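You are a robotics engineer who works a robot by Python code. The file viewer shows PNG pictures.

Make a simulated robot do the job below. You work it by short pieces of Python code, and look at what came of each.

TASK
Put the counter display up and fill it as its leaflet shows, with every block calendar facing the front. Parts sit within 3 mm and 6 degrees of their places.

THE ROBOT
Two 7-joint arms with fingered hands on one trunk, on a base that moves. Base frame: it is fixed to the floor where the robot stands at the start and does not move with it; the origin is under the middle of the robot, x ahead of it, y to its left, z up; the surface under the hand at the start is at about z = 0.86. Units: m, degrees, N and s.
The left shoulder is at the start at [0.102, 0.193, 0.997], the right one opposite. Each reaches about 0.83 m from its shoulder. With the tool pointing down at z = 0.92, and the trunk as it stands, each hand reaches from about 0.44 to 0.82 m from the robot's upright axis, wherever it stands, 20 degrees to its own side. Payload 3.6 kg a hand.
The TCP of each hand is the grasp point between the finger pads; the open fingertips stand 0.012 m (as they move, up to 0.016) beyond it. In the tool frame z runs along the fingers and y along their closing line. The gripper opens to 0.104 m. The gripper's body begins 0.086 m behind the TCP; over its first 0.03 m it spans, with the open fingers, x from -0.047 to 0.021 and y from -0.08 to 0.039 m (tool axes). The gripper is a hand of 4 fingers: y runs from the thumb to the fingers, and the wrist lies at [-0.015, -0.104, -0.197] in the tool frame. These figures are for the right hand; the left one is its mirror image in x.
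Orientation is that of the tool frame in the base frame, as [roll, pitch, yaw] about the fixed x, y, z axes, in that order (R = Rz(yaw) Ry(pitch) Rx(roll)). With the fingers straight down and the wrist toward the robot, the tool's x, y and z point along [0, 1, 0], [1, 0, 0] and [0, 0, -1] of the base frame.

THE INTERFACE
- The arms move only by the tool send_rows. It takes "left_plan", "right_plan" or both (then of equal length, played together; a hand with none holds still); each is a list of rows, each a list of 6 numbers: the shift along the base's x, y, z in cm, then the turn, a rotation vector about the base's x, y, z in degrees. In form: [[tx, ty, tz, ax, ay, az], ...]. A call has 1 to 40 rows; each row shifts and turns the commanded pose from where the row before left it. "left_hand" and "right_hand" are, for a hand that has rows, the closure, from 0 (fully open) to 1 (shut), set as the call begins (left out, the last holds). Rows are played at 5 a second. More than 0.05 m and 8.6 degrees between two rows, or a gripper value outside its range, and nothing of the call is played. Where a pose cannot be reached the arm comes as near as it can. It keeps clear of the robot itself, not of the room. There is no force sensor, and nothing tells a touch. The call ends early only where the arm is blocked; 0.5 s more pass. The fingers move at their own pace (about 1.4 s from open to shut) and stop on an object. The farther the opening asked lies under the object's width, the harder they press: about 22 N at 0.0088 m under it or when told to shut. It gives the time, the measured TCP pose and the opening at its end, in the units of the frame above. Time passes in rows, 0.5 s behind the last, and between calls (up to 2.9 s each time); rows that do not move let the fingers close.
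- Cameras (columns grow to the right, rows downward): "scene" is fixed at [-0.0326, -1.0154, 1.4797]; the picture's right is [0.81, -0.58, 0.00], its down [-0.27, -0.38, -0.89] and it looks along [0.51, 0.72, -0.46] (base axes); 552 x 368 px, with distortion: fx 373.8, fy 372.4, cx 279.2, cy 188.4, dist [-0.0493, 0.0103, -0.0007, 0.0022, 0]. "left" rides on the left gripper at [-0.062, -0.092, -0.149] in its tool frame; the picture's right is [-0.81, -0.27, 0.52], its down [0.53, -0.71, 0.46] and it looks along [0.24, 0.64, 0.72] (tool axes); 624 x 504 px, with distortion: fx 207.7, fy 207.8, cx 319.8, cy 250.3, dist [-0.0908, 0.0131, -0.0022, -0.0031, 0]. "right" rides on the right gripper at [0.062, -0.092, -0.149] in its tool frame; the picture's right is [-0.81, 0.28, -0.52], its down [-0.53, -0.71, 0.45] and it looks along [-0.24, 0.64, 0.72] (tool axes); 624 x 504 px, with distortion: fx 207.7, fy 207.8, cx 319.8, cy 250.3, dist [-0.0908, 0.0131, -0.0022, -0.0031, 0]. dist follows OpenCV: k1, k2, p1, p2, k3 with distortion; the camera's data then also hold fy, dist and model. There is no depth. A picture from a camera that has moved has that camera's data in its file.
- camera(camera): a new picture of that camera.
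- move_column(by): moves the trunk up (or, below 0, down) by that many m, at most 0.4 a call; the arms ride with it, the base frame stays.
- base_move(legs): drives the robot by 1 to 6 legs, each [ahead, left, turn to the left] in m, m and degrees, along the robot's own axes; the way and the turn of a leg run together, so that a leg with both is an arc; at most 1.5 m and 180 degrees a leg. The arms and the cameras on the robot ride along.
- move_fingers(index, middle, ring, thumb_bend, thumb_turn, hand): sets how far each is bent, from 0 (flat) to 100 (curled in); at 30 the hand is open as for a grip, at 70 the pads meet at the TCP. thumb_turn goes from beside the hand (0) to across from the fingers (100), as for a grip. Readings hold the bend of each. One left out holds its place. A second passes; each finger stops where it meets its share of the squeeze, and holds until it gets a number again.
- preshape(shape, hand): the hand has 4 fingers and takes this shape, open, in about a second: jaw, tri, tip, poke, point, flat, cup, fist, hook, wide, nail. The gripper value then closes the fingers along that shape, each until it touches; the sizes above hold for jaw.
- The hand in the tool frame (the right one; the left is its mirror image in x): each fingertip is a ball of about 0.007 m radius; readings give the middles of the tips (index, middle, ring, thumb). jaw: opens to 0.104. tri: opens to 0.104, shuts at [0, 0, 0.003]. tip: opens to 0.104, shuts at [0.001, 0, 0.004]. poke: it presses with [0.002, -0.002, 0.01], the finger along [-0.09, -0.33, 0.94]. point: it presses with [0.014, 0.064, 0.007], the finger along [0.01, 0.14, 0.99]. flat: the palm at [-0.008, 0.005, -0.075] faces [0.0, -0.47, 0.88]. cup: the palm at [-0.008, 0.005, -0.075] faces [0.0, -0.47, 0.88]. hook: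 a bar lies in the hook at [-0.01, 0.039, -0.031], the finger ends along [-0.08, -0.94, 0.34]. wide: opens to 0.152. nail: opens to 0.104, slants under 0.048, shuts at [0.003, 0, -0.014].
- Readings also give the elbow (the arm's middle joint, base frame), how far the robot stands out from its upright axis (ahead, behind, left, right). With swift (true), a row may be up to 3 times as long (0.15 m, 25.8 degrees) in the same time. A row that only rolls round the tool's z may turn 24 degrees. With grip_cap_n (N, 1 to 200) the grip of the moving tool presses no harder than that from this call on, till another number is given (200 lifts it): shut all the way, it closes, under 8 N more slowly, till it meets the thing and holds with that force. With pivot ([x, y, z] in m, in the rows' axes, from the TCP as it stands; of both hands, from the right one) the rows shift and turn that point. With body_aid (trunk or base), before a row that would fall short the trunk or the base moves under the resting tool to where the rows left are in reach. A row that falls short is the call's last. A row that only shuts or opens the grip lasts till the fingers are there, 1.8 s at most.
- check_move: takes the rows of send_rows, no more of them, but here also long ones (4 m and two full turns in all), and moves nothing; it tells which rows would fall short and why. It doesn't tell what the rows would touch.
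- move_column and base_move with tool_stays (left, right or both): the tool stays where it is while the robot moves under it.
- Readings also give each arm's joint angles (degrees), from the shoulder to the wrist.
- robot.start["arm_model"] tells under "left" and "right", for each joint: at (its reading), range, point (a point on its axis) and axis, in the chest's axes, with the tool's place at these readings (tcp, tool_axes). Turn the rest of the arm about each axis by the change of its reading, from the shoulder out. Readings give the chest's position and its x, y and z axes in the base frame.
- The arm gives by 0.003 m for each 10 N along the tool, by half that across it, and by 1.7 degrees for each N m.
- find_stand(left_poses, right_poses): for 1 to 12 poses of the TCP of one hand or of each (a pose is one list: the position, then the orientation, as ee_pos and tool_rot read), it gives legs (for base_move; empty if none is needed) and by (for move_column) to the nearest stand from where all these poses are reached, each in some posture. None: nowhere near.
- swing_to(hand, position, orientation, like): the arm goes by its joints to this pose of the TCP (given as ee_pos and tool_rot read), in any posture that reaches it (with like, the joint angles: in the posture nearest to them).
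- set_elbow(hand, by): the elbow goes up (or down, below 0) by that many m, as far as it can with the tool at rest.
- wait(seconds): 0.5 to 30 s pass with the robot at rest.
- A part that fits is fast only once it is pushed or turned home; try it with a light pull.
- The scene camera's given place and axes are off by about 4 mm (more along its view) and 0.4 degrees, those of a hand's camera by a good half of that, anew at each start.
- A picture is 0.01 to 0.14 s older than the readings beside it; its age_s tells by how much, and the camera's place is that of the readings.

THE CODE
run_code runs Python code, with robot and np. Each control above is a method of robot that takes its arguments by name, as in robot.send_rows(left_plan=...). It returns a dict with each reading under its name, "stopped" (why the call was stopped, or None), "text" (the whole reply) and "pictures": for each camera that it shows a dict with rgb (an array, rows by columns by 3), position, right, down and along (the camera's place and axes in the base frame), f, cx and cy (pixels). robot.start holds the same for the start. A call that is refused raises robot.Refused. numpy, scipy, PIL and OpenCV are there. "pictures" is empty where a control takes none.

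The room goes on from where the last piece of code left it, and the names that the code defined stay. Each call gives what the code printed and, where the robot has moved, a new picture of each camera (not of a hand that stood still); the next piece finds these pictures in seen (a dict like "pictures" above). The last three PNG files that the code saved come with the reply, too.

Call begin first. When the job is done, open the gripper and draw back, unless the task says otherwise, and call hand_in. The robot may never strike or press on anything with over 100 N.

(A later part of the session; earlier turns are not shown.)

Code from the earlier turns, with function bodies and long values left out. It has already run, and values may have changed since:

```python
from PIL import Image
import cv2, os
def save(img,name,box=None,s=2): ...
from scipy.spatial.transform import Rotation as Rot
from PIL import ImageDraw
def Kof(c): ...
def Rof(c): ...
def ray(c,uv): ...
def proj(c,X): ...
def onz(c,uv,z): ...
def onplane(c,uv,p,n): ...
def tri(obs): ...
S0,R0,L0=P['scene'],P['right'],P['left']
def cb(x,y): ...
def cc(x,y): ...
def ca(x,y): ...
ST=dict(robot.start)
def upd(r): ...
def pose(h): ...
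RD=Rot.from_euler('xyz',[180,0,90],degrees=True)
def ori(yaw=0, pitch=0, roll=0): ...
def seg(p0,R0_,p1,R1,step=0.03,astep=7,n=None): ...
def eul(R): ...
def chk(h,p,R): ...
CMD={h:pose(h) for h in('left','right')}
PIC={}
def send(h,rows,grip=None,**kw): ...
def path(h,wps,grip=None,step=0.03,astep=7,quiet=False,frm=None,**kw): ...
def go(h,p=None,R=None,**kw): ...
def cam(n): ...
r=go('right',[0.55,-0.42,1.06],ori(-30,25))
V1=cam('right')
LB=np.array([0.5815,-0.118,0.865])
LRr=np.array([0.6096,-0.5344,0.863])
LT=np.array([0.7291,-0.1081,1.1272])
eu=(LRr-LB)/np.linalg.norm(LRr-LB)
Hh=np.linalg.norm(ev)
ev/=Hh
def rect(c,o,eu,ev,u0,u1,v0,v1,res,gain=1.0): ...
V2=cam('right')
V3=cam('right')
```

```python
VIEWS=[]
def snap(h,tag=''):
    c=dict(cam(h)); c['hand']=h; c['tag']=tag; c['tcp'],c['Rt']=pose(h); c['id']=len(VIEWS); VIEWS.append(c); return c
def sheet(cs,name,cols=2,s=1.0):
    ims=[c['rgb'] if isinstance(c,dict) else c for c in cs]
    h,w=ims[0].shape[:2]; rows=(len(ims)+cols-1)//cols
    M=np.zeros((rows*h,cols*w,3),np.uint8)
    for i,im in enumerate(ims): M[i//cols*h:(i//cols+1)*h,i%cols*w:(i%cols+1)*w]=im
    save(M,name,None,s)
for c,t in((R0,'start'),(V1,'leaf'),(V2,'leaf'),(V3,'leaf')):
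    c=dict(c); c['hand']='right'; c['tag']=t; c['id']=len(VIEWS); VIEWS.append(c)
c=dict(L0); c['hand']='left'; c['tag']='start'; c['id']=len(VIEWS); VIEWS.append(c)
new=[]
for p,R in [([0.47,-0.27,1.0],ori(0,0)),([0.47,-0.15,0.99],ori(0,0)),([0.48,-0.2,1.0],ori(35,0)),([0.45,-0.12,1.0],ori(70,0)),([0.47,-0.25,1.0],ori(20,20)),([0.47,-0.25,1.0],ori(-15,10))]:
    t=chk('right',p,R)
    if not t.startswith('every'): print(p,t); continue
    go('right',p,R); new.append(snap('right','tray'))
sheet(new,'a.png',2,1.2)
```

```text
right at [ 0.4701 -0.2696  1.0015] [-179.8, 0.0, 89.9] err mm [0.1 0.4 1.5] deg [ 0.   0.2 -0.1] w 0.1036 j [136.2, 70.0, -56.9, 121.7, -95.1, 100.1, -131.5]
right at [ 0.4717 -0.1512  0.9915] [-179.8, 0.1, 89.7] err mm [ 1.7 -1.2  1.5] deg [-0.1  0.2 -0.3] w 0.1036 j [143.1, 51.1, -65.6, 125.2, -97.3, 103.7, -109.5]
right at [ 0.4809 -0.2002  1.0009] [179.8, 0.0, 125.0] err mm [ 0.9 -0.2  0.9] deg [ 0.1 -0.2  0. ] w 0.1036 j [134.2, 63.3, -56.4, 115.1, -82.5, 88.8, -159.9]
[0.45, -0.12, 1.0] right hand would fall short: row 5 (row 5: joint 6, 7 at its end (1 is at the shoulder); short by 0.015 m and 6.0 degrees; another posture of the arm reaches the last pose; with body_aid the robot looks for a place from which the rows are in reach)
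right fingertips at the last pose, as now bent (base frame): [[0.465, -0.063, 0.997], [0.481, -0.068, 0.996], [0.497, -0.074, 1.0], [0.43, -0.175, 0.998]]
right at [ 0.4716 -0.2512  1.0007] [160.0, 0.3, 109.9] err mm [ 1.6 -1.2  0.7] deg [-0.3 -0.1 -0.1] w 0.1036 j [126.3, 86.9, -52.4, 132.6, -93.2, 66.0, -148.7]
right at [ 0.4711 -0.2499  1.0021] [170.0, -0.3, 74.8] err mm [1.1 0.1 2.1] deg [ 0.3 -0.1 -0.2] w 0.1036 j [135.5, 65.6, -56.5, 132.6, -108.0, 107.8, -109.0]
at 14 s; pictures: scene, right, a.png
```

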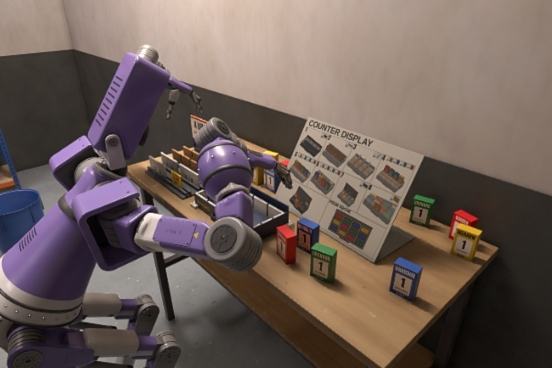

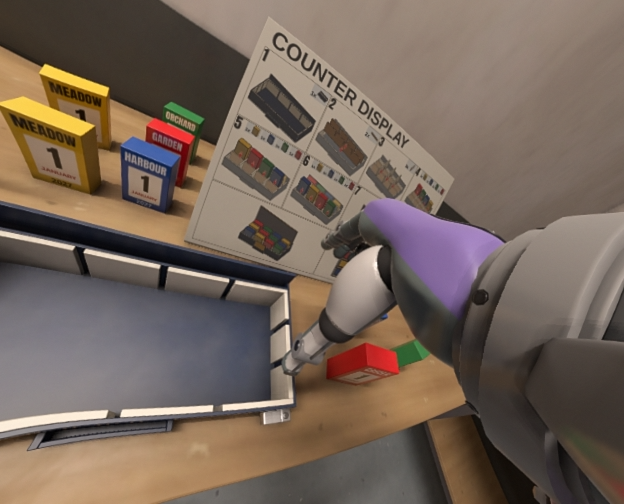

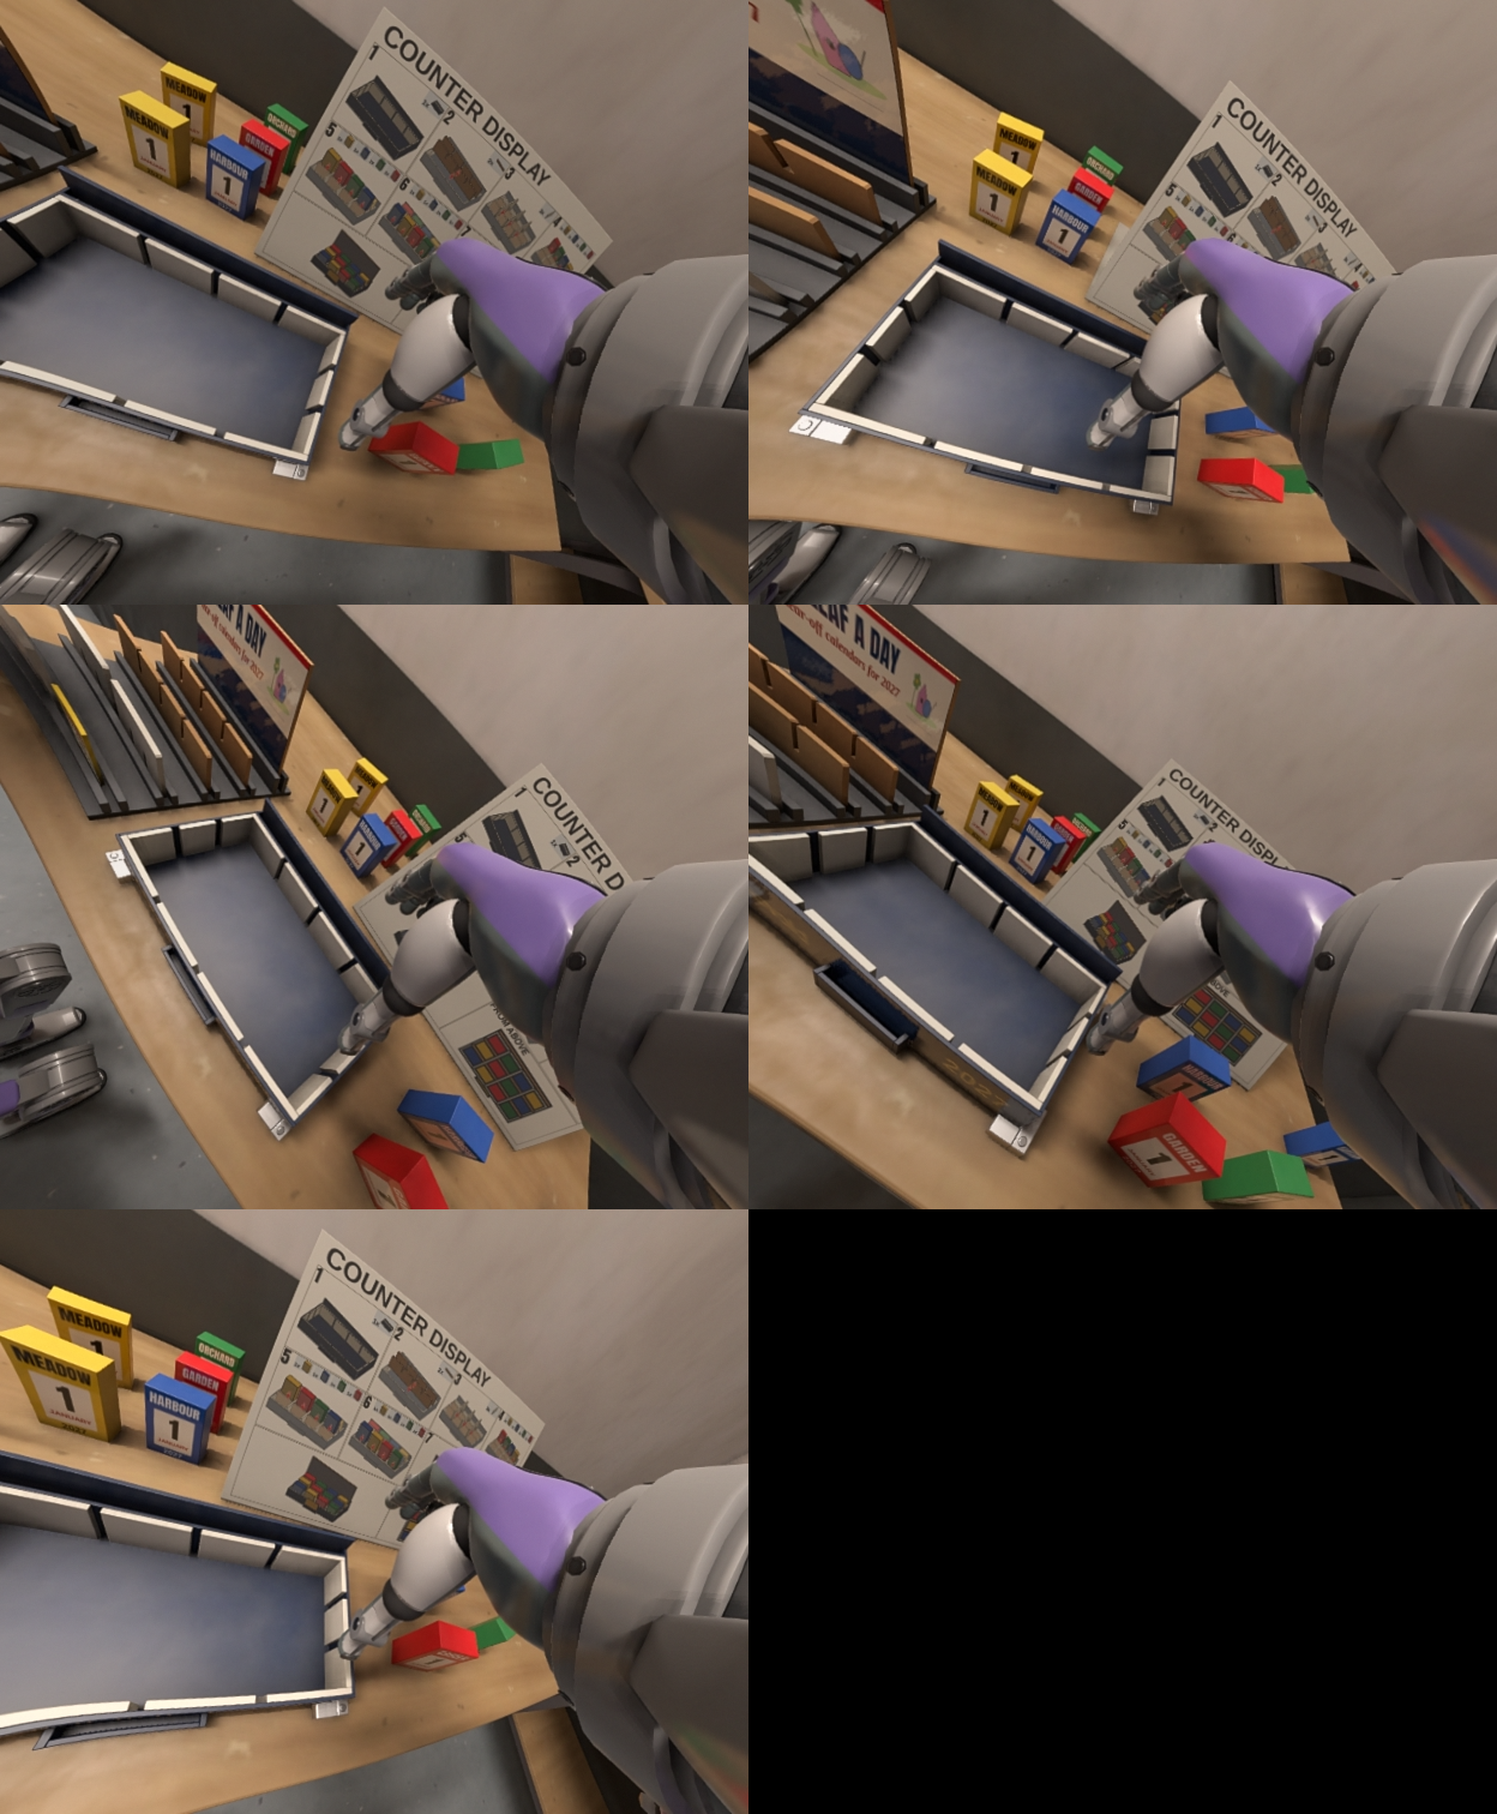

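```python
def top(c,z,x0,x1,y0,y1,res=0.00025,grid=0.01,gain=1.0,frame=None):
    # picture: up = +x, right = -y
    if frame is None: o=np.array([0,0,z]); ex=np.array([1,0,0.]); ey=np.array([0,1,0.])
    else:
        a=np.radians(frame[2]); o=np.array([frame[0],frame[1],z]); ex=np.array([np.cos(a),np.sin(a),0]); ey=np.array([-np.sin(a),np.cos(a),0])
    im=Image.fromarray(rect(c,o,-ey,ex,-y1,-y0,x0,x1,res,gain)); d=ImageDraw.Draw(im)
    if grid:
        for x in np.arange(np.ceil(x0/grid)*grid,x1,grid):
            v=(x1-x)/res; d.line([(0,v),(10,v)],fill=(0,255,0)); d.text((12,v-5),'%d'%round(x*1000),fill=(0,255,0))
            for y in np.arange(np.ceil(y0/grid)*grid,y1,grid):
                u=(y1-y)/res; d.ellipse([u-1,v-1,u+1,v+1],fill=(0,255,0))
        for y in np.arange(np.ceil(y0/grid)*grid,y1,grid):
            u=(y1-y)/res; d.line([(u,0),(u,10)],fill=(0,255,0)); d.text((u-10,12),'%d'%round(y*1000),fill=(0,255,0))
    return np.array(im)
for i,n in((5,'a'),(6,'b'),(7,'c')):
    Image.fromarray(top(VIEWS[i],0.910,0.33,0.56,-0.31,0.05)).save(n+'.png')
```

```text
at 14 s; pictures: a.png, b.png, c.png
```

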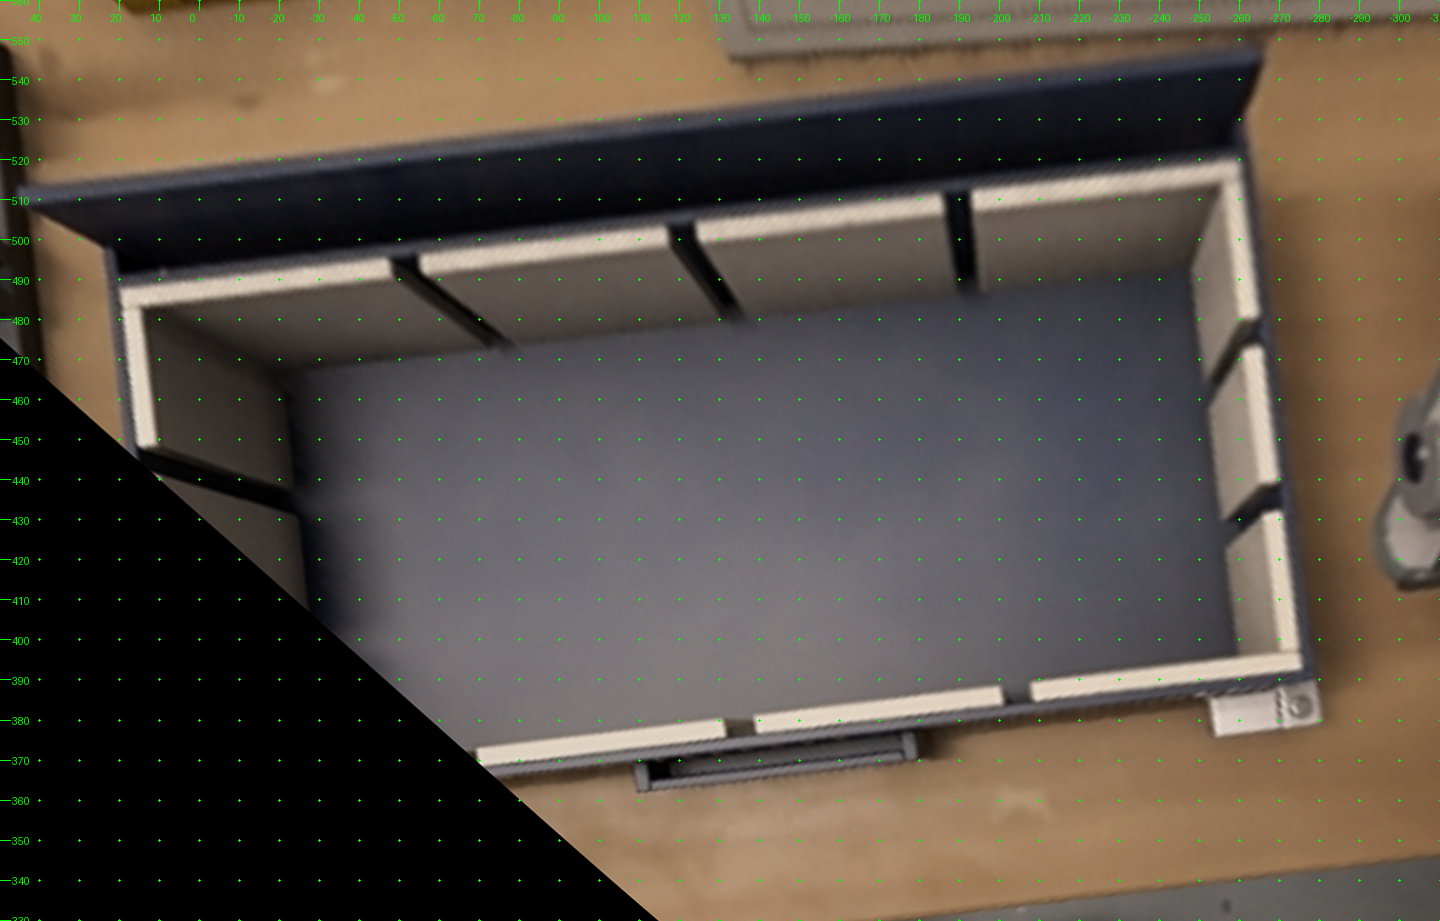

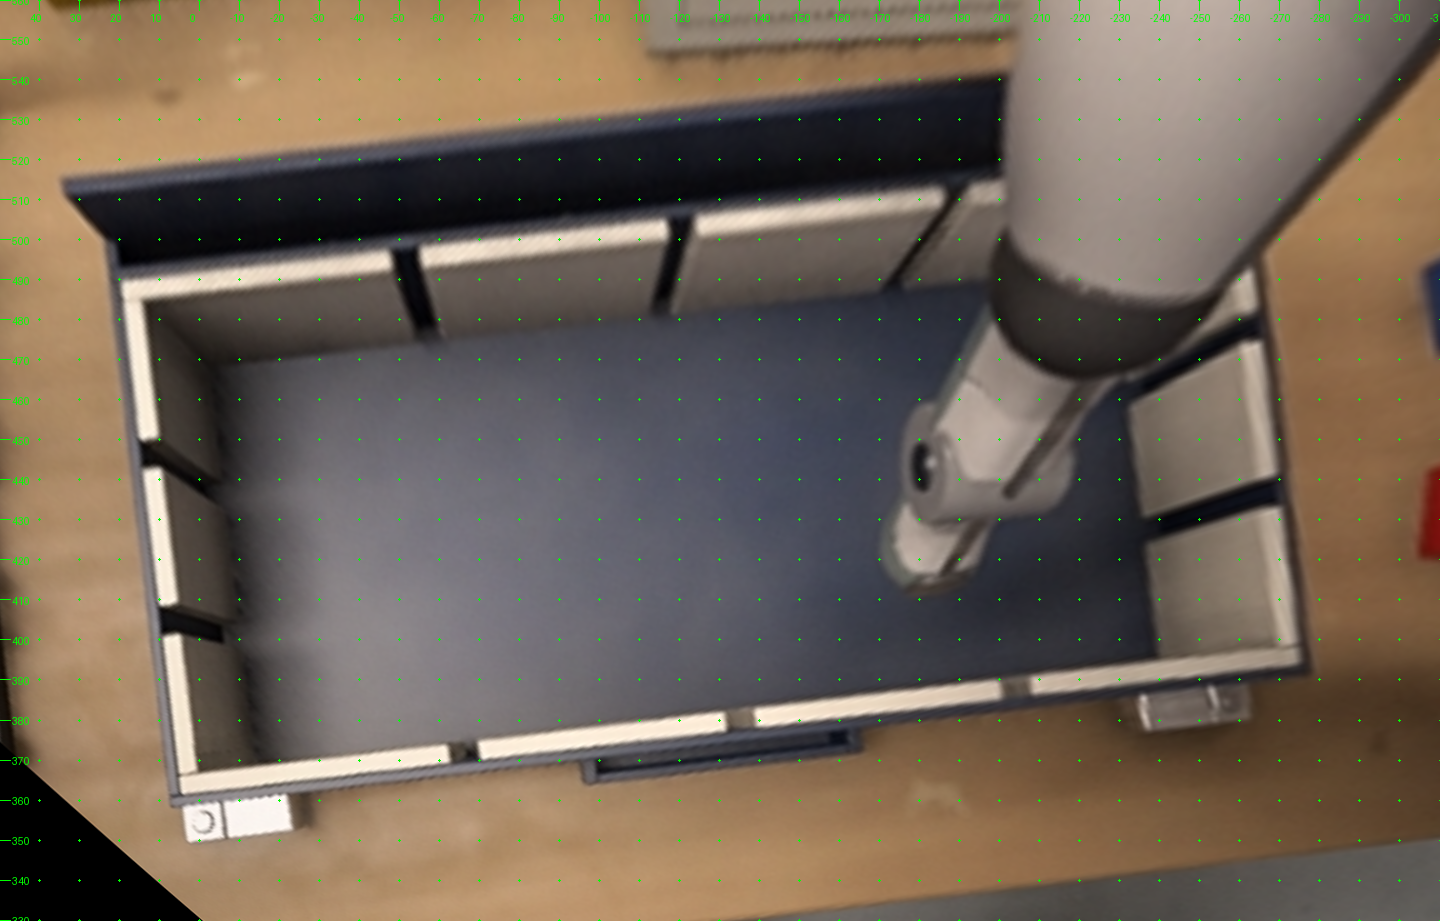

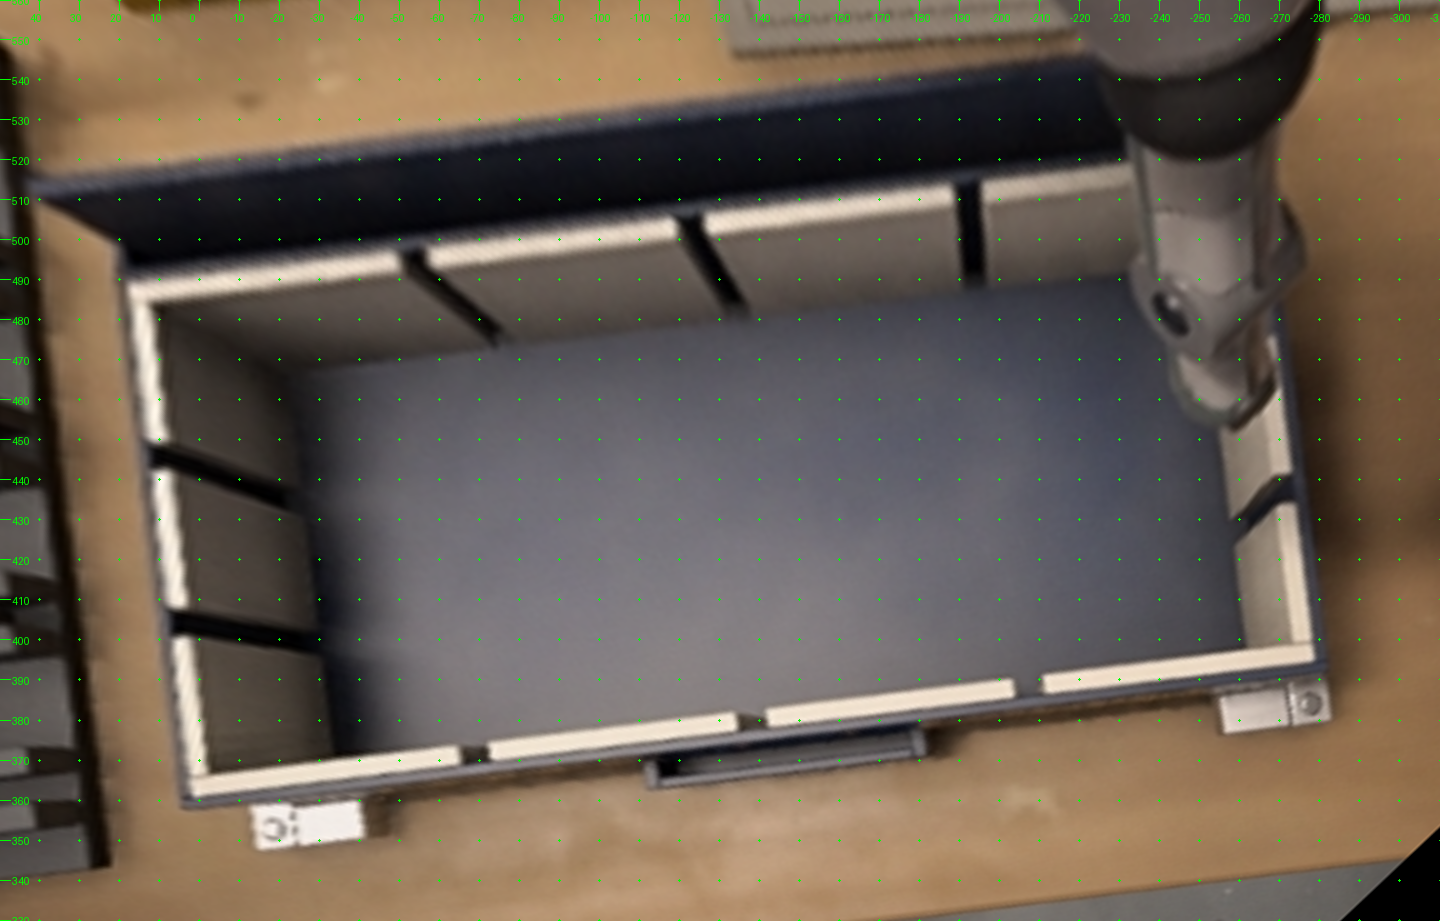

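```python
new=[]
for p,R in [([0.47,-0.13,1.02],ori(-35,0)),([0.52,-0.12,1.04],ori(10,-20)),([0.46,-0.30,1.03],ori(0,0,20))]:
    t=chk('right',p,R)
    if not t.startswith('every'): print(p,t); continue
    go('right',p,R); new.append(snap('right','tray'))
go('right',[0.45,-0.45,1.08],ori(0,10))
go('left',[0.44,0.05,1.09],ori(0,0))
for p,R in [([0.45,0.02,1.0],ori(0,0)),([0.47,-0.10,0.99],ori(0,0)),([0.48,-0.06,1.0],ori(-35,0)),([0.45,-0.12,1.0],ori(-70,0)),([0.45,-0.12,1.0],ori(-97,0)),([0.47,0.0,1.0],ori(-20,20)),([0.47,-0.02,1.0],ori(15,10)),([0.46,0.03,1.03],ori(0,0,-20))]:
    t=chk('left',p,R)
    if not t.startswith('every'): print(p,t); continue
    go('left',p,R); new.append(snap('left','tray'))
sheet(new,'a.png',3,0.9)
print([(c['id'],c['hand']) for c in new])
```

```text
right at [ 0.4703 -0.1286  1.0205] [-180.0, 0.2, 54.8] err mm [0.3 1.4 0.5] deg [-0.2  0.1 -0.2] w 0.1036 j [161.1, 37.0, -84.5, 115.9, -90.0, 115.3, -72.7]
right at [ 0.5214 -0.1195  1.0409] [-160.1, -0.1, 99.9] err mm [1.4 0.5 0.9] deg [ 0.1 -0.1 -0.1] w 0.1036 j [153.8, 34.5, -78.2, 87.2, -81.3, 104.7, -134.5]
right at [ 0.4632 -0.2987  1.0324] [-179.9, -20.0, 90.0] err mm [3.2 1.3 2.4] deg [-0.   0.1  0. ] w 0.1036 j [143.3, 82.8, -65.3, 113.3, -78.0, 85.0, -138.0]
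right at [ 0.4513 -0.4492  1.0796] [170.2, -0.1, 89.9] err mm [ 1.3  0.8 -0.4] deg [ 0.1  0.2 -0.1] w 0.1036 j [146.7, 86.1, -56.5, 100.0, -90.8, 95.6, -166.5]
left at [0.4412 0.0657 1.0913] [179.9, 0.0, 90.0] err mm [ 1.2 15.7  1.3] deg [-0.  -0.1  0. ] w 0.1034 j [158.4, 31.9, -65.2, 111.0, 92.4, -111.9, 78.3]
[0.45, 0.02, 1.0] left hand would fall short: row 1, 2, 3 (row 1: the arm would meet the robot's body; short by 0.032 m and 0.0 degrees; another posture of the arm reaches the last pose; with body_aid the robot looks for a place from which the rows are in reach)
left fingertips at the last pose, as now bent (base frame): [[0.507, 0.013, 0.997], [0.508, 0.03, 0.996], [0.509, 0.047, 1.0], [0.39, 0.019, 0.998]]
[0.47, -0.1, 0.99] left hand would fall short: row 1, 2, 3, 4, 5 (row 1: the arm would meet the robot's body; short by 0.038 m and 0.0 degrees; another posture of the arm reaches the last pose; with body_aid the robot looks for a place from which the rows are in reach)
left fingertips at the last pose, as now bent (base frame): [[0.528, -0.107, 0.986], [0.529, -0.09, 0.985], [0.53, -0.073, 0.989], [0.411, -0.101, 0.988]]
[0.48, -0.06, 1.0] left hand would fall short: row 1, 2, 3, 4, 5 (row 1: the arm would meet the robot's body; short by 0.02 m and 4.0 degrees; another posture of the arm reaches the last pose; with body_aid the robot looks for a place from which the rows are in reach)
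left fingertips at the last pose, as now bent (base frame): [[0.524, -0.099, 0.996], [0.534, -0.086, 0.995], [0.545, -0.072, 0.999], [0.431, -0.027, 0.998]]
[0.45, -0.12, 1.0] left hand would fall short: row 1, 2, 3, 4, 5, 6, 7, 8, 9 (row 1: the arm would meet the robot's body; short by 0.017 m and 6.0 degrees; another posture of the arm reaches the last pose; with body_aid the robot looks for a place from which the rows are in reach)
left fingertips at the last pose, as now bent (base frame): [[0.464, -0.177, 0.997], [0.48, -0.173, 0.996], [0.497, -0.168, 1.0], [0.43, -0.065, 0.998]]
left at [ 0.4512 -0.1041  1.0029] [180.0, -0.1, -7.1] err mm [ 1.2 15.9  2.9] deg [-0.  -0.1 -0.1] w 0.1034 j [131.9, 10.8, -56.9, 88.9, 103.8, -88.0, -13.8]
left at [0.4714 0.0149 1.0001] [159.9, 0.3, 70.1] err mm [ 1.4 14.9  0.1] deg [-0.3  0.   0.1] w 0.1034 j [136.8, 36.1, -62.9, 134.4, 61.7, -94.6, 73.0]
left at [ 0.4699 -0.0054  1.0027] [170.0, -0.2, 105.0] err mm [-0.1 14.6  2.7] deg [0.2 0.1 0. ] w 0.1034 j [157.1, 17.7, -81.4, 116.3, 78.0, -110.8, 106.7]
left at [0.4599 0.0463 1.0324] [-179.7, 20.2, 90.1] err mm [-0.1 16.3  2.4] deg [-0.2  0.3 -0. ] w 0.1034 j [146.9, 43.7, -65.8, 123.0, 87.6, -90.7, 88.3]
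[(10, 'right'), (11, 'right'), (12, 'right'), (13, 'left'), (14, 'left'), (15, 'left'), (16, 'left')]
at 32 s; pictures: scene, right, left, a.png
```

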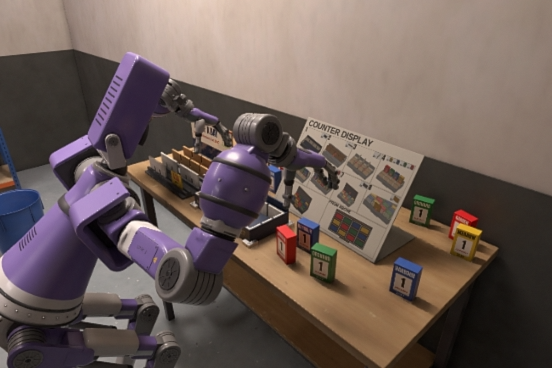

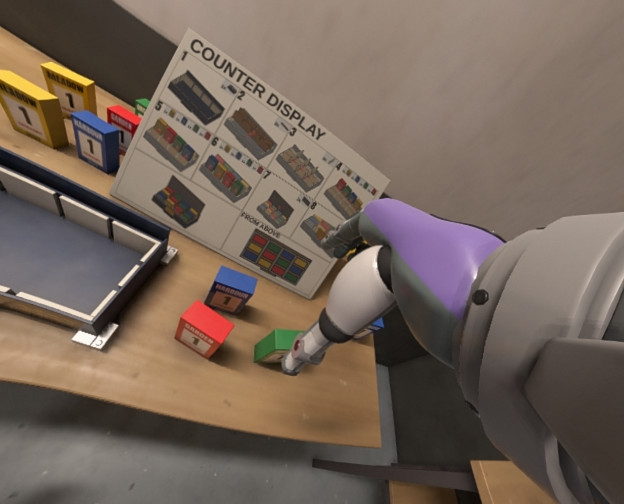

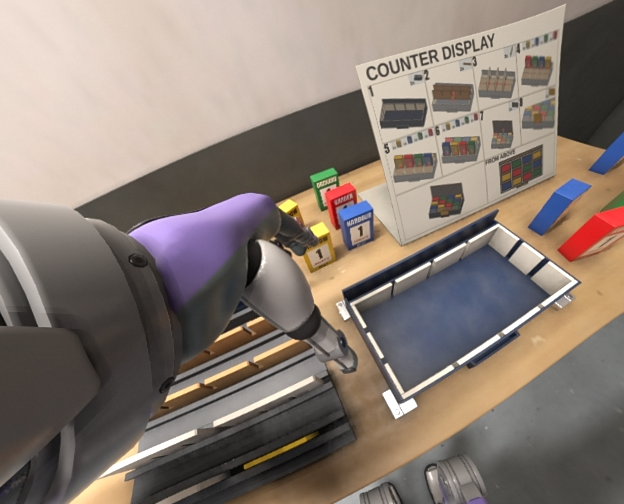

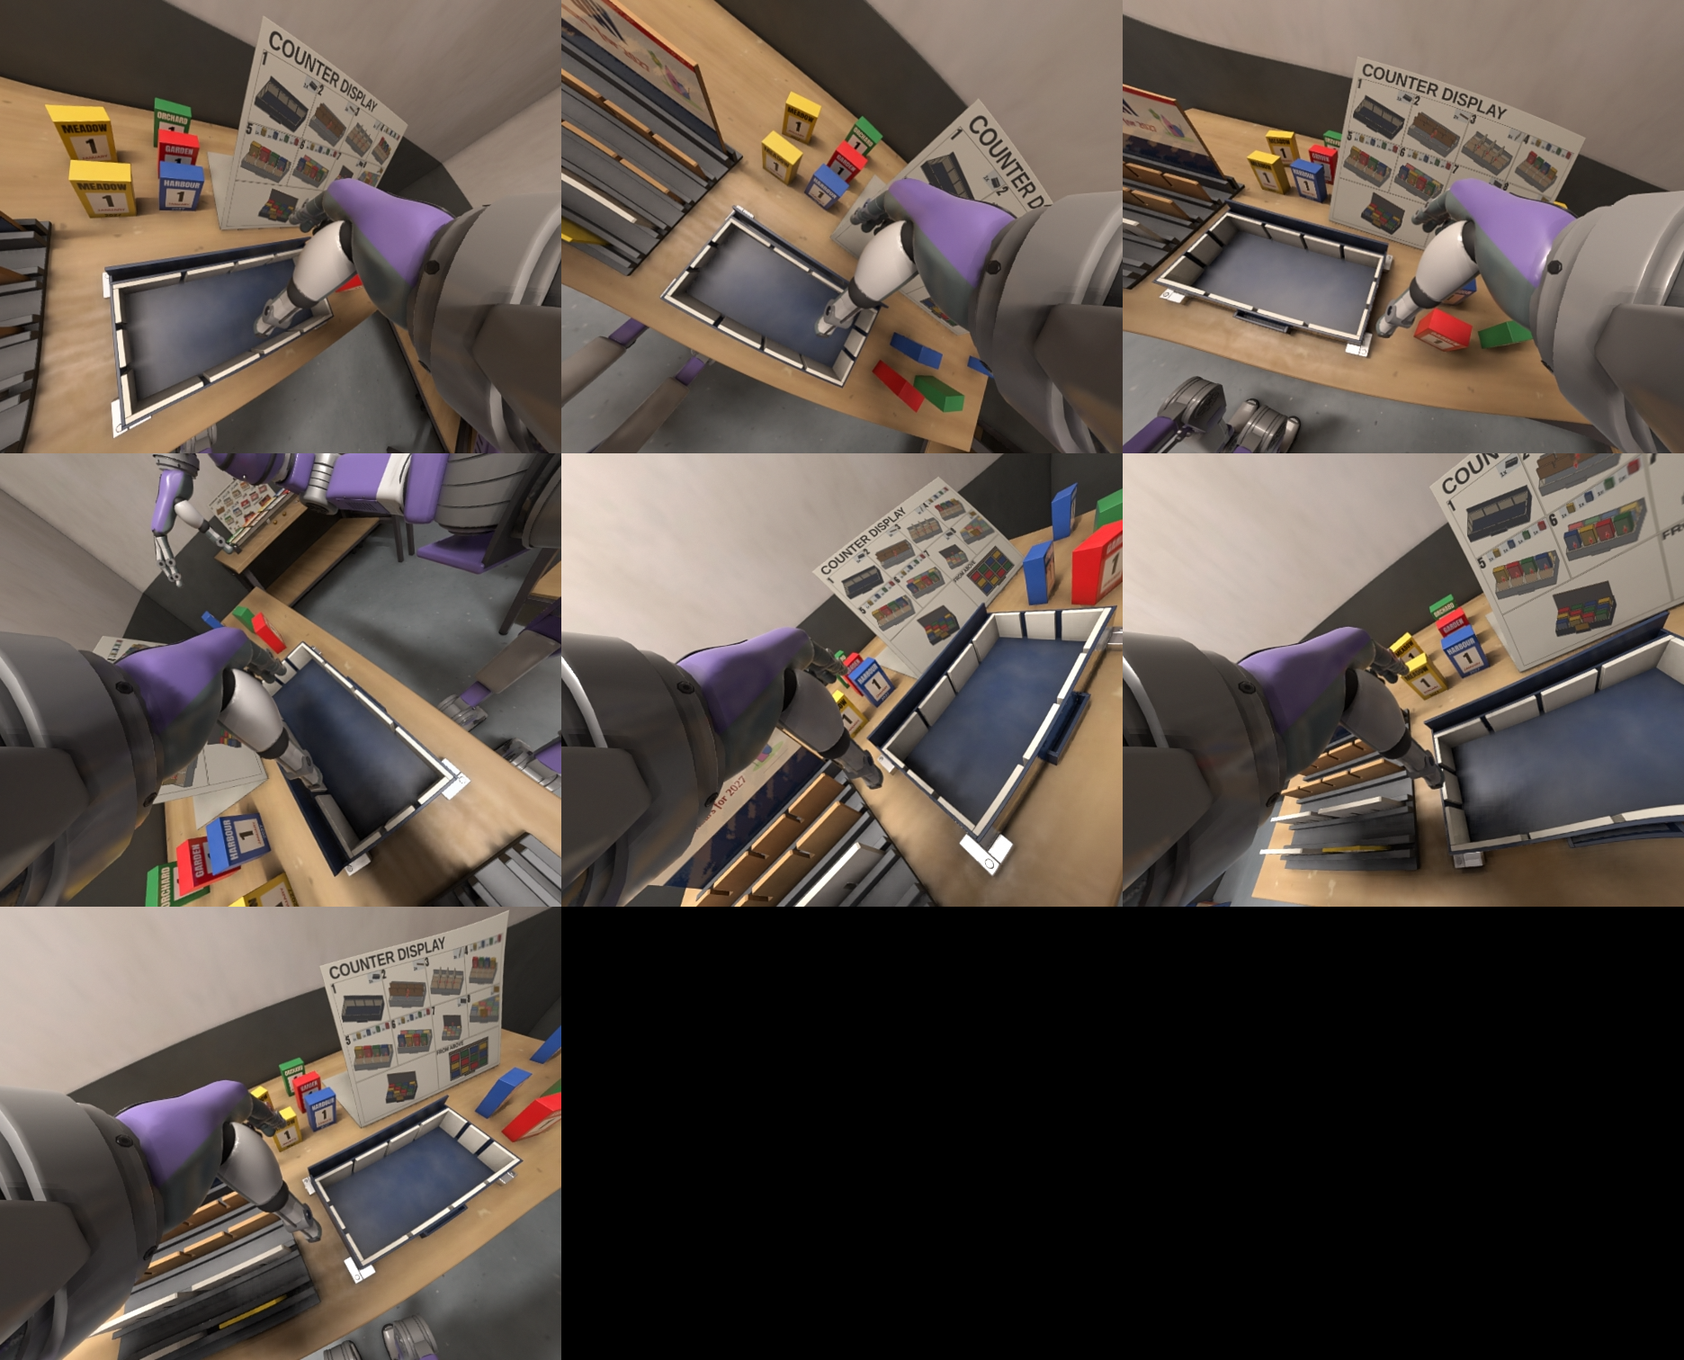

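```python
def sync(h=None):
    for k in ([h] if h else ['left','right']): CMD[k]=pose(k)
r=upd(robot.move_column(by=0.15)); print(r['text']); sync()
```

```text
clock: 34.9
left_ee_pos: [0.4613, 0.0458, 1.1806]
left_tool_rot: [180.0, 19.7, 90.0]
left_gripper_width: 0.1034
left_shape: jaw
left_bend: [30.0, 30.0, 30.0, 30.0, 97.0]
left_fingertips: [[-0.0057, 0.0583, 0.0034], [0.0103, 0.0589, 0.0039], [0.0279, 0.06, 0.0004], [-0.0005, -0.0595, 0.0015]]
left_joint angles: [123.2, 34.5, -47.8, 117.5, 77.3, -104.8, 81.7]
left_elbow: [0.345, 0.3519, 1.1807]
right_ee_pos: [0.4518, -0.4501, 1.2299]
right_tool_rot: [169.9, 0.0, 90.0]
right_gripper_width: 0.1036
right_shape: jaw
right_bend: [30.0, 30.0, 30.0, 30.0, 97.0]
right_fingertips: [[0.0062, 0.0577, 0.0029], [-0.0107, 0.0587, 0.0037], [-0.0279, 0.0587, 0.0001], [0.0007, -0.0595, 0.0023]]
right_joint angles: [114.3, 76.6, -27.0, 95.5, -99.8, 101.8, -168.3]
right_elbow: [0.1631, -0.496, 1.162]
trunk travel left (down, up): [-0.376, 0.16]
robot x, y, heading: [-0.0028, -0.0015, 0.1]
stands out: [0.537, 0.265, 0.426, 0.561]
chest position: [0.0568, 0.0001, 1.1535]
chest axes: [[0.8667, 0.0, -0.4988], [0.0, 1.0, 0.0], [0.4988, 0.0, 0.8667]]
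at 35 s; pictures: scene, right, left
```

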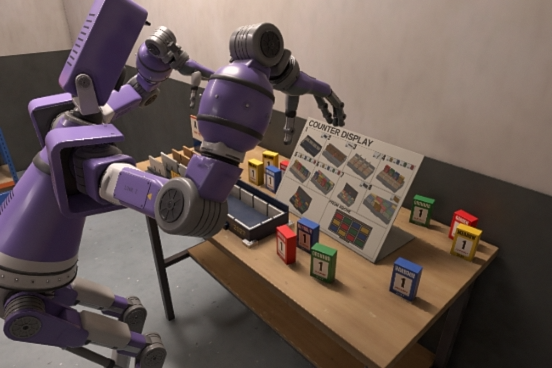

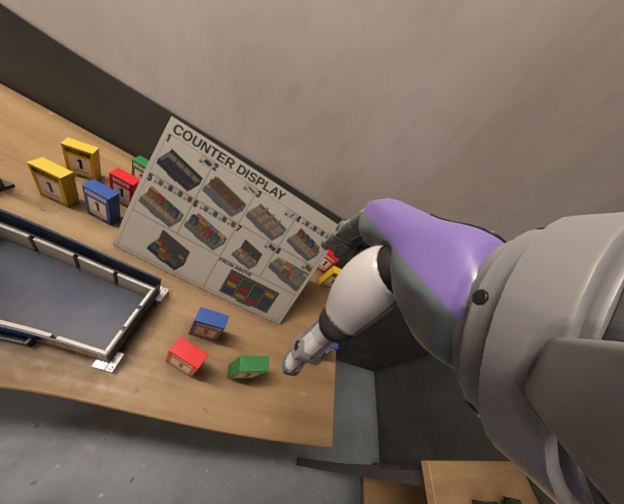

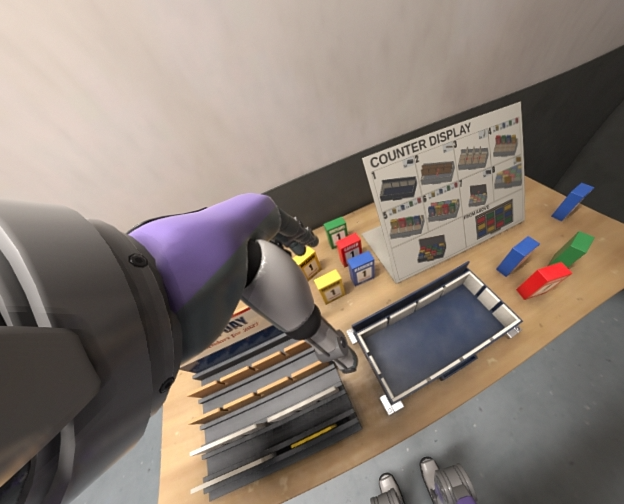

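```python
def chkp(h,wps,frm=None):
    p0,Rr=frm or pose(h); rows=[]; idx=[]
    for w in wps:
        p=np.array(w[0],float) if w[0] is not None else p0
        R=w[1] if len(w)>1 and w[1] is not None else Rr
        rows+=seg(p0,Rr,p,R,0.1,20); idx.append(len(rows)); p0,Rr=p,R
    t=robot.check_move(**{h+'_plan':rows})['text'].split('\n')[0]
    return t if t.startswith('every') else str(idx)+' '+t
TY=6.5
T=[('long',[([0.45,0.25,1.05],ori(TY)),([0.45,0.25,0.91],),([0.45,0.25,1.0],),([0.42,-0.12,1.0],),([0.42,-0.12,0.90],)]),
('cross1',[([0.38,0.15,1.05],ori(TY)),([0.38,0.15,0.91],),([0.38,0.15,1.0],),([0.45,-0.2,1.0],ori(TY-90)),([0.45,-0.2,0.90],)]),
('cross3',[([0.33,0.3,1.05],ori(TY)),([0.33,0.3,0.91],),([0.33,0.3,1.0],),([0.43,-0.06,1.0],ori(TY-90)),([0.43,-0.06,0.90],)]),
('header',[([0.55,0.25,1.1],ori(TY)),([0.55,0.25,1.03],),([0.55,0.25,1.13],),([0.51,-0.12,1.13],),([0.51,-0.12,1.02],)]),
('price',[([0.36,0.15,1.05],ori(TY)),([0.36,0.15,0.91],),([0.36,0.15,1.0],),([0.37,-0.135,1.0],),([0.37,-0.135,0.90],)]),
('cal',[([0.7,0.0,1.05],ori(TY)),([0.7,0.0,0.93],),([0.7,0.0,1.05],),([0.39,-0.03,1.05],),([0.39,-0.03,0.93],)]),
]
for n,w in T: print(n,chkp('left',w))
T=[('cal',[([0.42,-0.4,1.05],ori(TY)),([0.42,-0.4,0.93],),([0.42,-0.4,1.05],),([0.39,-0.03,1.05],),([0.39,-0.03,0.93],)]),
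('far',[([0.55,-0.62,1.1],ori(0)),([0.85,-0.62,1.1],),([0.85,-0.62,0.93],)])]
for n,w in T: print(n,chkp('right',w))
```

```text
long every row is in reach
cross1 [2, 4, 5, 10, 11] left hand would fall short: row 2, 3, 4, 5, 6 (row 2: joint 4 at its end (1 is at the shoulder); short by 0.018 m and 2.0 degrees; another posture of the arm reaches the last pose; with body_aid the robot looks for a place from which the rows are in reach)
cross3 [4, 6, 7, 12, 13] left hand would fall short: row 3, 4, 5, 6, 7, 8, 9, 10 (row 3: joint 4 at its end (1 is at the shoulder); short by 0.01 m and 1.0 degrees; another posture of the arm reaches the last pose; with body_aid the robot looks for a place from which the rows are in reach)
header every row is in reach
price [2, 4, 5, 8, 9] left hand would fall short: row 2, 3, 4, 5, 6 (row 2: joint 4 at its end (1 is at the shoulder); short by 0.038 m and 4.0 degrees; another posture of the arm reaches the last pose; with body_aid the robot looks for a place from which the rows are in reach)
cal every row is in reach
cal every row is in reach
far [3, 6, 8] right hand would fall short: row 1, 2, 3, 4, 5, 6, 7, 8 (row 1: joint 7 at its end (1 is at the shoulder); short by 0.045 m and 2.0 degrees; no clear posture reaches the last pose from here; it does with the base 0.212 m ahead and -0.212 to the left; with body_aid the robot looks for a place from which the rows are in reach)
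at 35 s; pictures: scene
```

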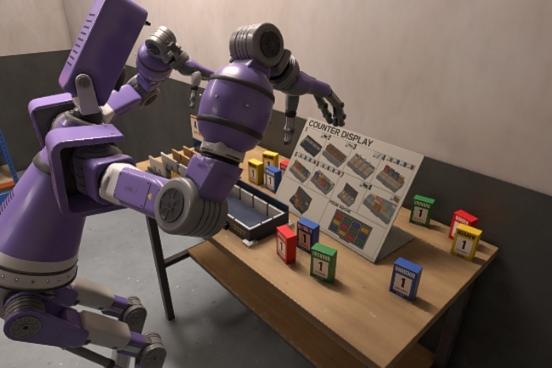

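```python
r=upd(robot.base_move(legs=[[-0.08,0,0]])); sync(); print(ST['robot x, y, heading'],pose('left')[0],pose('right')[0],ST['chest position'])
T=[('long',[([0.45,0.25,1.05],ori(TY)),([0.45,0.25,0.91],),([0.45,0.25,1.0],),([0.42,-0.12,1.0],),([0.42,-0.12,0.90],)]),
('cross1',[([0.38,0.15,1.05],ori(TY)),([0.38,0.15,0.91],),([0.38,0.15,1.0],),([0.45,-0.2,1.0],ori(TY-90)),([0.45,-0.2,0.90],)]),
('cross3',[([0.33,0.3,1.05],ori(TY)),([0.33,0.3,0.91],),([0.33,0.3,1.0],),([0.43,-0.06,1.0],ori(TY-90)),([0.43,-0.06,0.90],)]),
('header',[([0.55,0.25,1.1],ori(TY)),([0.55,0.25,1.03],),([0.55,0.25,1.13],),([0.51,-0.12,1.13],),([0.51,-0.12,1.02],)]),
('price',[([0.36,0.15,1.05],ori(TY)),([0.36,0.15,0.91],),([0.36,0.15,1.0],),([0.37,-0.135,1.0],),([0.37,-0.135,0.90],)]),
('cal',[([0.7,0.0,1.05],ori(TY)),([0.7,0.0,0.93],),([0.7,0.0,1.05],),([0.39,-0.03,1.05],),([0.39,-0.03,0.93],)]),
]
for n,w in T: print(n,chkp('left',w))
T=[('cal',[([0.42,-0.4,1.05],ori(TY)),([0.42,-0.4,0.93],),([0.42,-0.4,1.05],),([0.39,-0.03,1.05],),([0.39,-0.03,0.93],)])]
for n,w in T: print(n,chkp('right',w))
```

```text
[-0.0783, 0.0014, -0.0] [0.3802 0.0458 1.1813] [ 0.3718 -0.4497  1.2312] [-0.0228, -0.0001, 1.1531]
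long every row is in reach
cross1 every row is in reach
cross3 every row is in reach
header every row is in reach
price every row is in reach
cal [4, 6, 8, 12, 14] left hand would fall short: row 4, 5, 6, 7, 8 (row 4: the arm is stretched; short by 0.039 m and 2.0 degrees; another posture of the arm reaches the last pose; with body_aid the robot looks for a place from which the rows are in reach)
cal every row is in reach
at 36 s; pictures: scene, right, left
```

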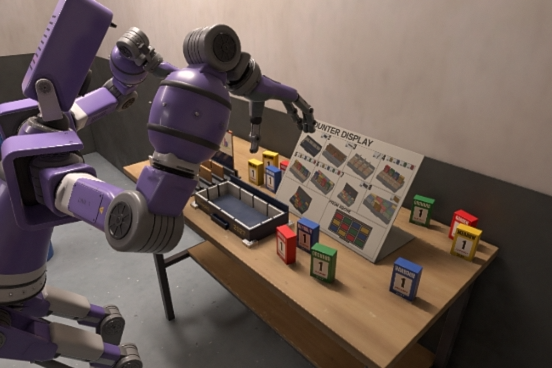

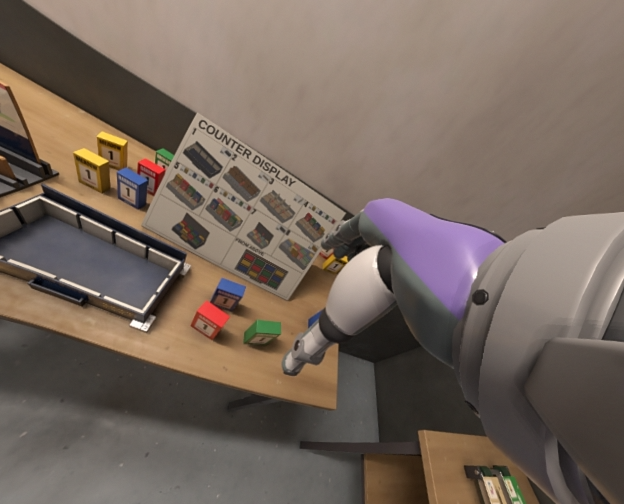

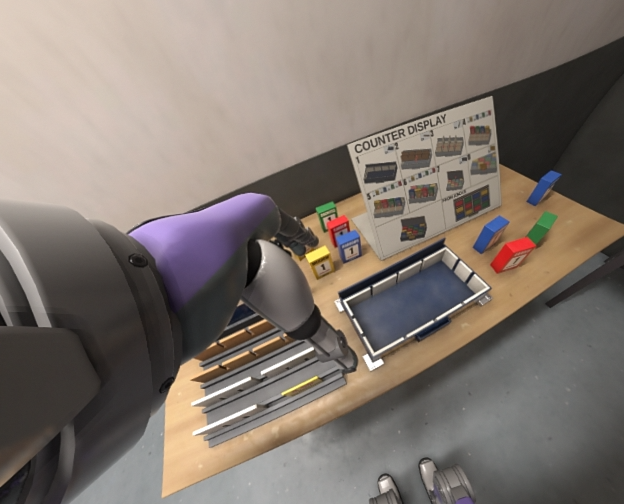

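```python
class Short(Exception): pass
def path(h,wps,grip=None,step=0.03,astep=7,quiet=False,check=True,**kw):
    p0,Rr=CMD[h]; rows=[]
    for w in wps:
        p=np.array(w[0],float) if w[0] is not None else p0
        R=w[1] if len(w)>1 and w[1] is not None else Rr
        st=w[2] if len(w)>2 else step
        rows+=seg(p0,Rr,p,R,st,astep); p0,Rr=p,R
    if check and len(rows)<=40:
        t=robot.check_move(**{h+'_plan':rows})['text'].split('\n')[0]
        if not t.startswith('every'): raise Short(t)
    r=send(h,rows,grip,**kw)
    pm,Rm=pose(h); e=pm-p0; ea=(Rm*Rr.inv()).as_rotvec(degrees=True)
    bad=r.get('stopped') or 'short' in r['text']
    if bad: print('!!',[l for l in r['text'].split('\n') if 'short' in l or 'stop' in l or 'block' in l])
    CMD[h]=(pm,Rm) if bad else (p0,Rr)
    if not quiet or bad or np.linalg.norm(e)>0.004: print(h,'at',pm,ST[h+'_tool_rot'],'err mm',np.round(e*1000,1),'deg',np.round(ea,1),'w',ST[h+'_gripper_width'],'j',np.round(ST[h+'_joint angles']).astype(int))
    return r
new=[]
go('left',[0.43,0.03,1.08],ori(0,0))
for p,R,t in [([0.45,0.02,1.0],ori(0,0),'tray'),([0.47,-0.10,0.99],ori(0,0),'tray'),([0.48,-0.06,1.0],ori(-35,0),'tray'),([0.45,-0.08,1.0],ori(-70,0),'tray'),([0.44,-0.08,1.0],ori(-90,0,-20),'tray'),([0.46,-0.04,1.02],ori(35,0),'tray'),([0.50,-0.05,1.02],ori(0,-20),'tray'),([0.42,0.0,1.0],ori(0,25),'tray'),([0.42,0.20,1.02],ori(0,10),'rack'),([0.43,0.30,1.02],ori(0,10),'rack'),([0.43,0.40,1.02],ori(0,10),'rack'),([0.36,0.34,1.0],ori(10,30),'rack')]:
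    try: go('left',p,R); new.append(snap('left',t))
    except Short as e: print(p,e)
sheet(new,'a.png',3,0.9)
print([(c['id'],c['hand']) for c in new])
```

```text
left at [0.4333 0.03   1.0789] [-180.0, 0.0, 89.9] err mm [ 3.3  0.  -1.1] deg [ 0.   0.  -0.1] w 0.1034 j [ 124   28  -71  111   64 -102   76]
left at [0.4504 0.0193 1.0001] [-180.0, 0.1, 90.0] err mm [ 0.4 -0.7  0.1] deg [-0.1  0.  -0. ] w 0.1034 j [117  27 -77 111  55 -95  78]
left at [ 0.4717 -0.1     0.99  ] [-180.0, 0.0, 90.0] err mm [1.7 0.  0. ] deg [ 0.  0. -0.] w 0.1034 j [119   6 -81  90  52 -94  80]
left at [ 0.4831 -0.0594  1.0001] [179.9, -0.2, 55.3] err mm [3.1 0.6 0.1] deg [ 0.1 -0.2  0.3] w 0.1034 j [117  20 -76  94  65 -74  40]
left at [ 0.4524 -0.0804  1.0006] [179.7, -0.2, 19.9] err mm [ 2.4 -0.4  0.6] deg [-0.2 -0.3 -0.1] w 0.1034 j [114  19 -72  89  85 -68  -2]
left at [ 0.4437 -0.0807  1.0003] [180.0, 20.2, -0.1] err mm [ 3.7 -0.7  0.3] deg [ 0.   0.2 -0.1] w 0.1034 j [112   7 -66  56 109 -88 -34]
left at [ 0.4632 -0.0408  1.0214] [179.9, 0.1, 124.7] err mm [ 3.2 -0.8  1.4] deg [-0.  -0.1 -0.3] w 0.1034 j [ 135    5  -95   88   72 -103  113]
left at [ 0.5007 -0.0521  1.0203] [-160.1, 0.2, 89.7] err mm [ 0.7 -2.1  0.3] deg [-0.2 -0.1 -0.3] w 0.1034 j [129   6 -86  66  82 -89  59]
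left at [ 0.4228 -0.0011  0.9997] [154.9, 0.0, 89.9] err mm [ 2.8 -1.1 -0.3] deg [-0.  -0.1 -0.1] w 0.1034 j [ 132   24 -103  130   34  -96  109]
left at [0.4227 0.1997 1.0208] [169.8, 0.3, 89.9] err mm [ 2.7 -0.3  0.8] deg [-0.3 -0.2 -0.1] w 0.1034 j [ 138   66 -100  133   56  -73   73]
left at [0.4332 0.2994 1.0194] [169.7, 0.3, 89.9] err mm [ 3.2 -0.6 -0.6] deg [-0.3 -0.3 -0.1] w 0.1034 j [136  81 -98 125  62 -63  52]
left at [0.4318 0.3982 1.0212] [169.7, 0.3, 89.9] err mm [ 1.8 -1.8  1.2] deg [-0.3 -0.3 -0.1] w 0.1034 j [134  90 -95 114  73 -56  29]
[0.36, 0.34, 1.0] left hand would fall short: row 4 (row 4: joint 4 at its end (1 is at the shoulder); short by 0.015 m and 3.0 degrees; the last pose is in reach with the trunk moved by 0.05 m; with body_aid the robot looks for a place from which the rows are in reach)
[(17, 'left'), (18, 'left'), (19, 'left'), (20, 'left'), (21, 'left'), (22, 'left'), (23, 'left'), (24, 'left'), (25, 'left'), (26, 'left'), (27, 'left')]
at 57 s; pictures: scene, left, a.png
```

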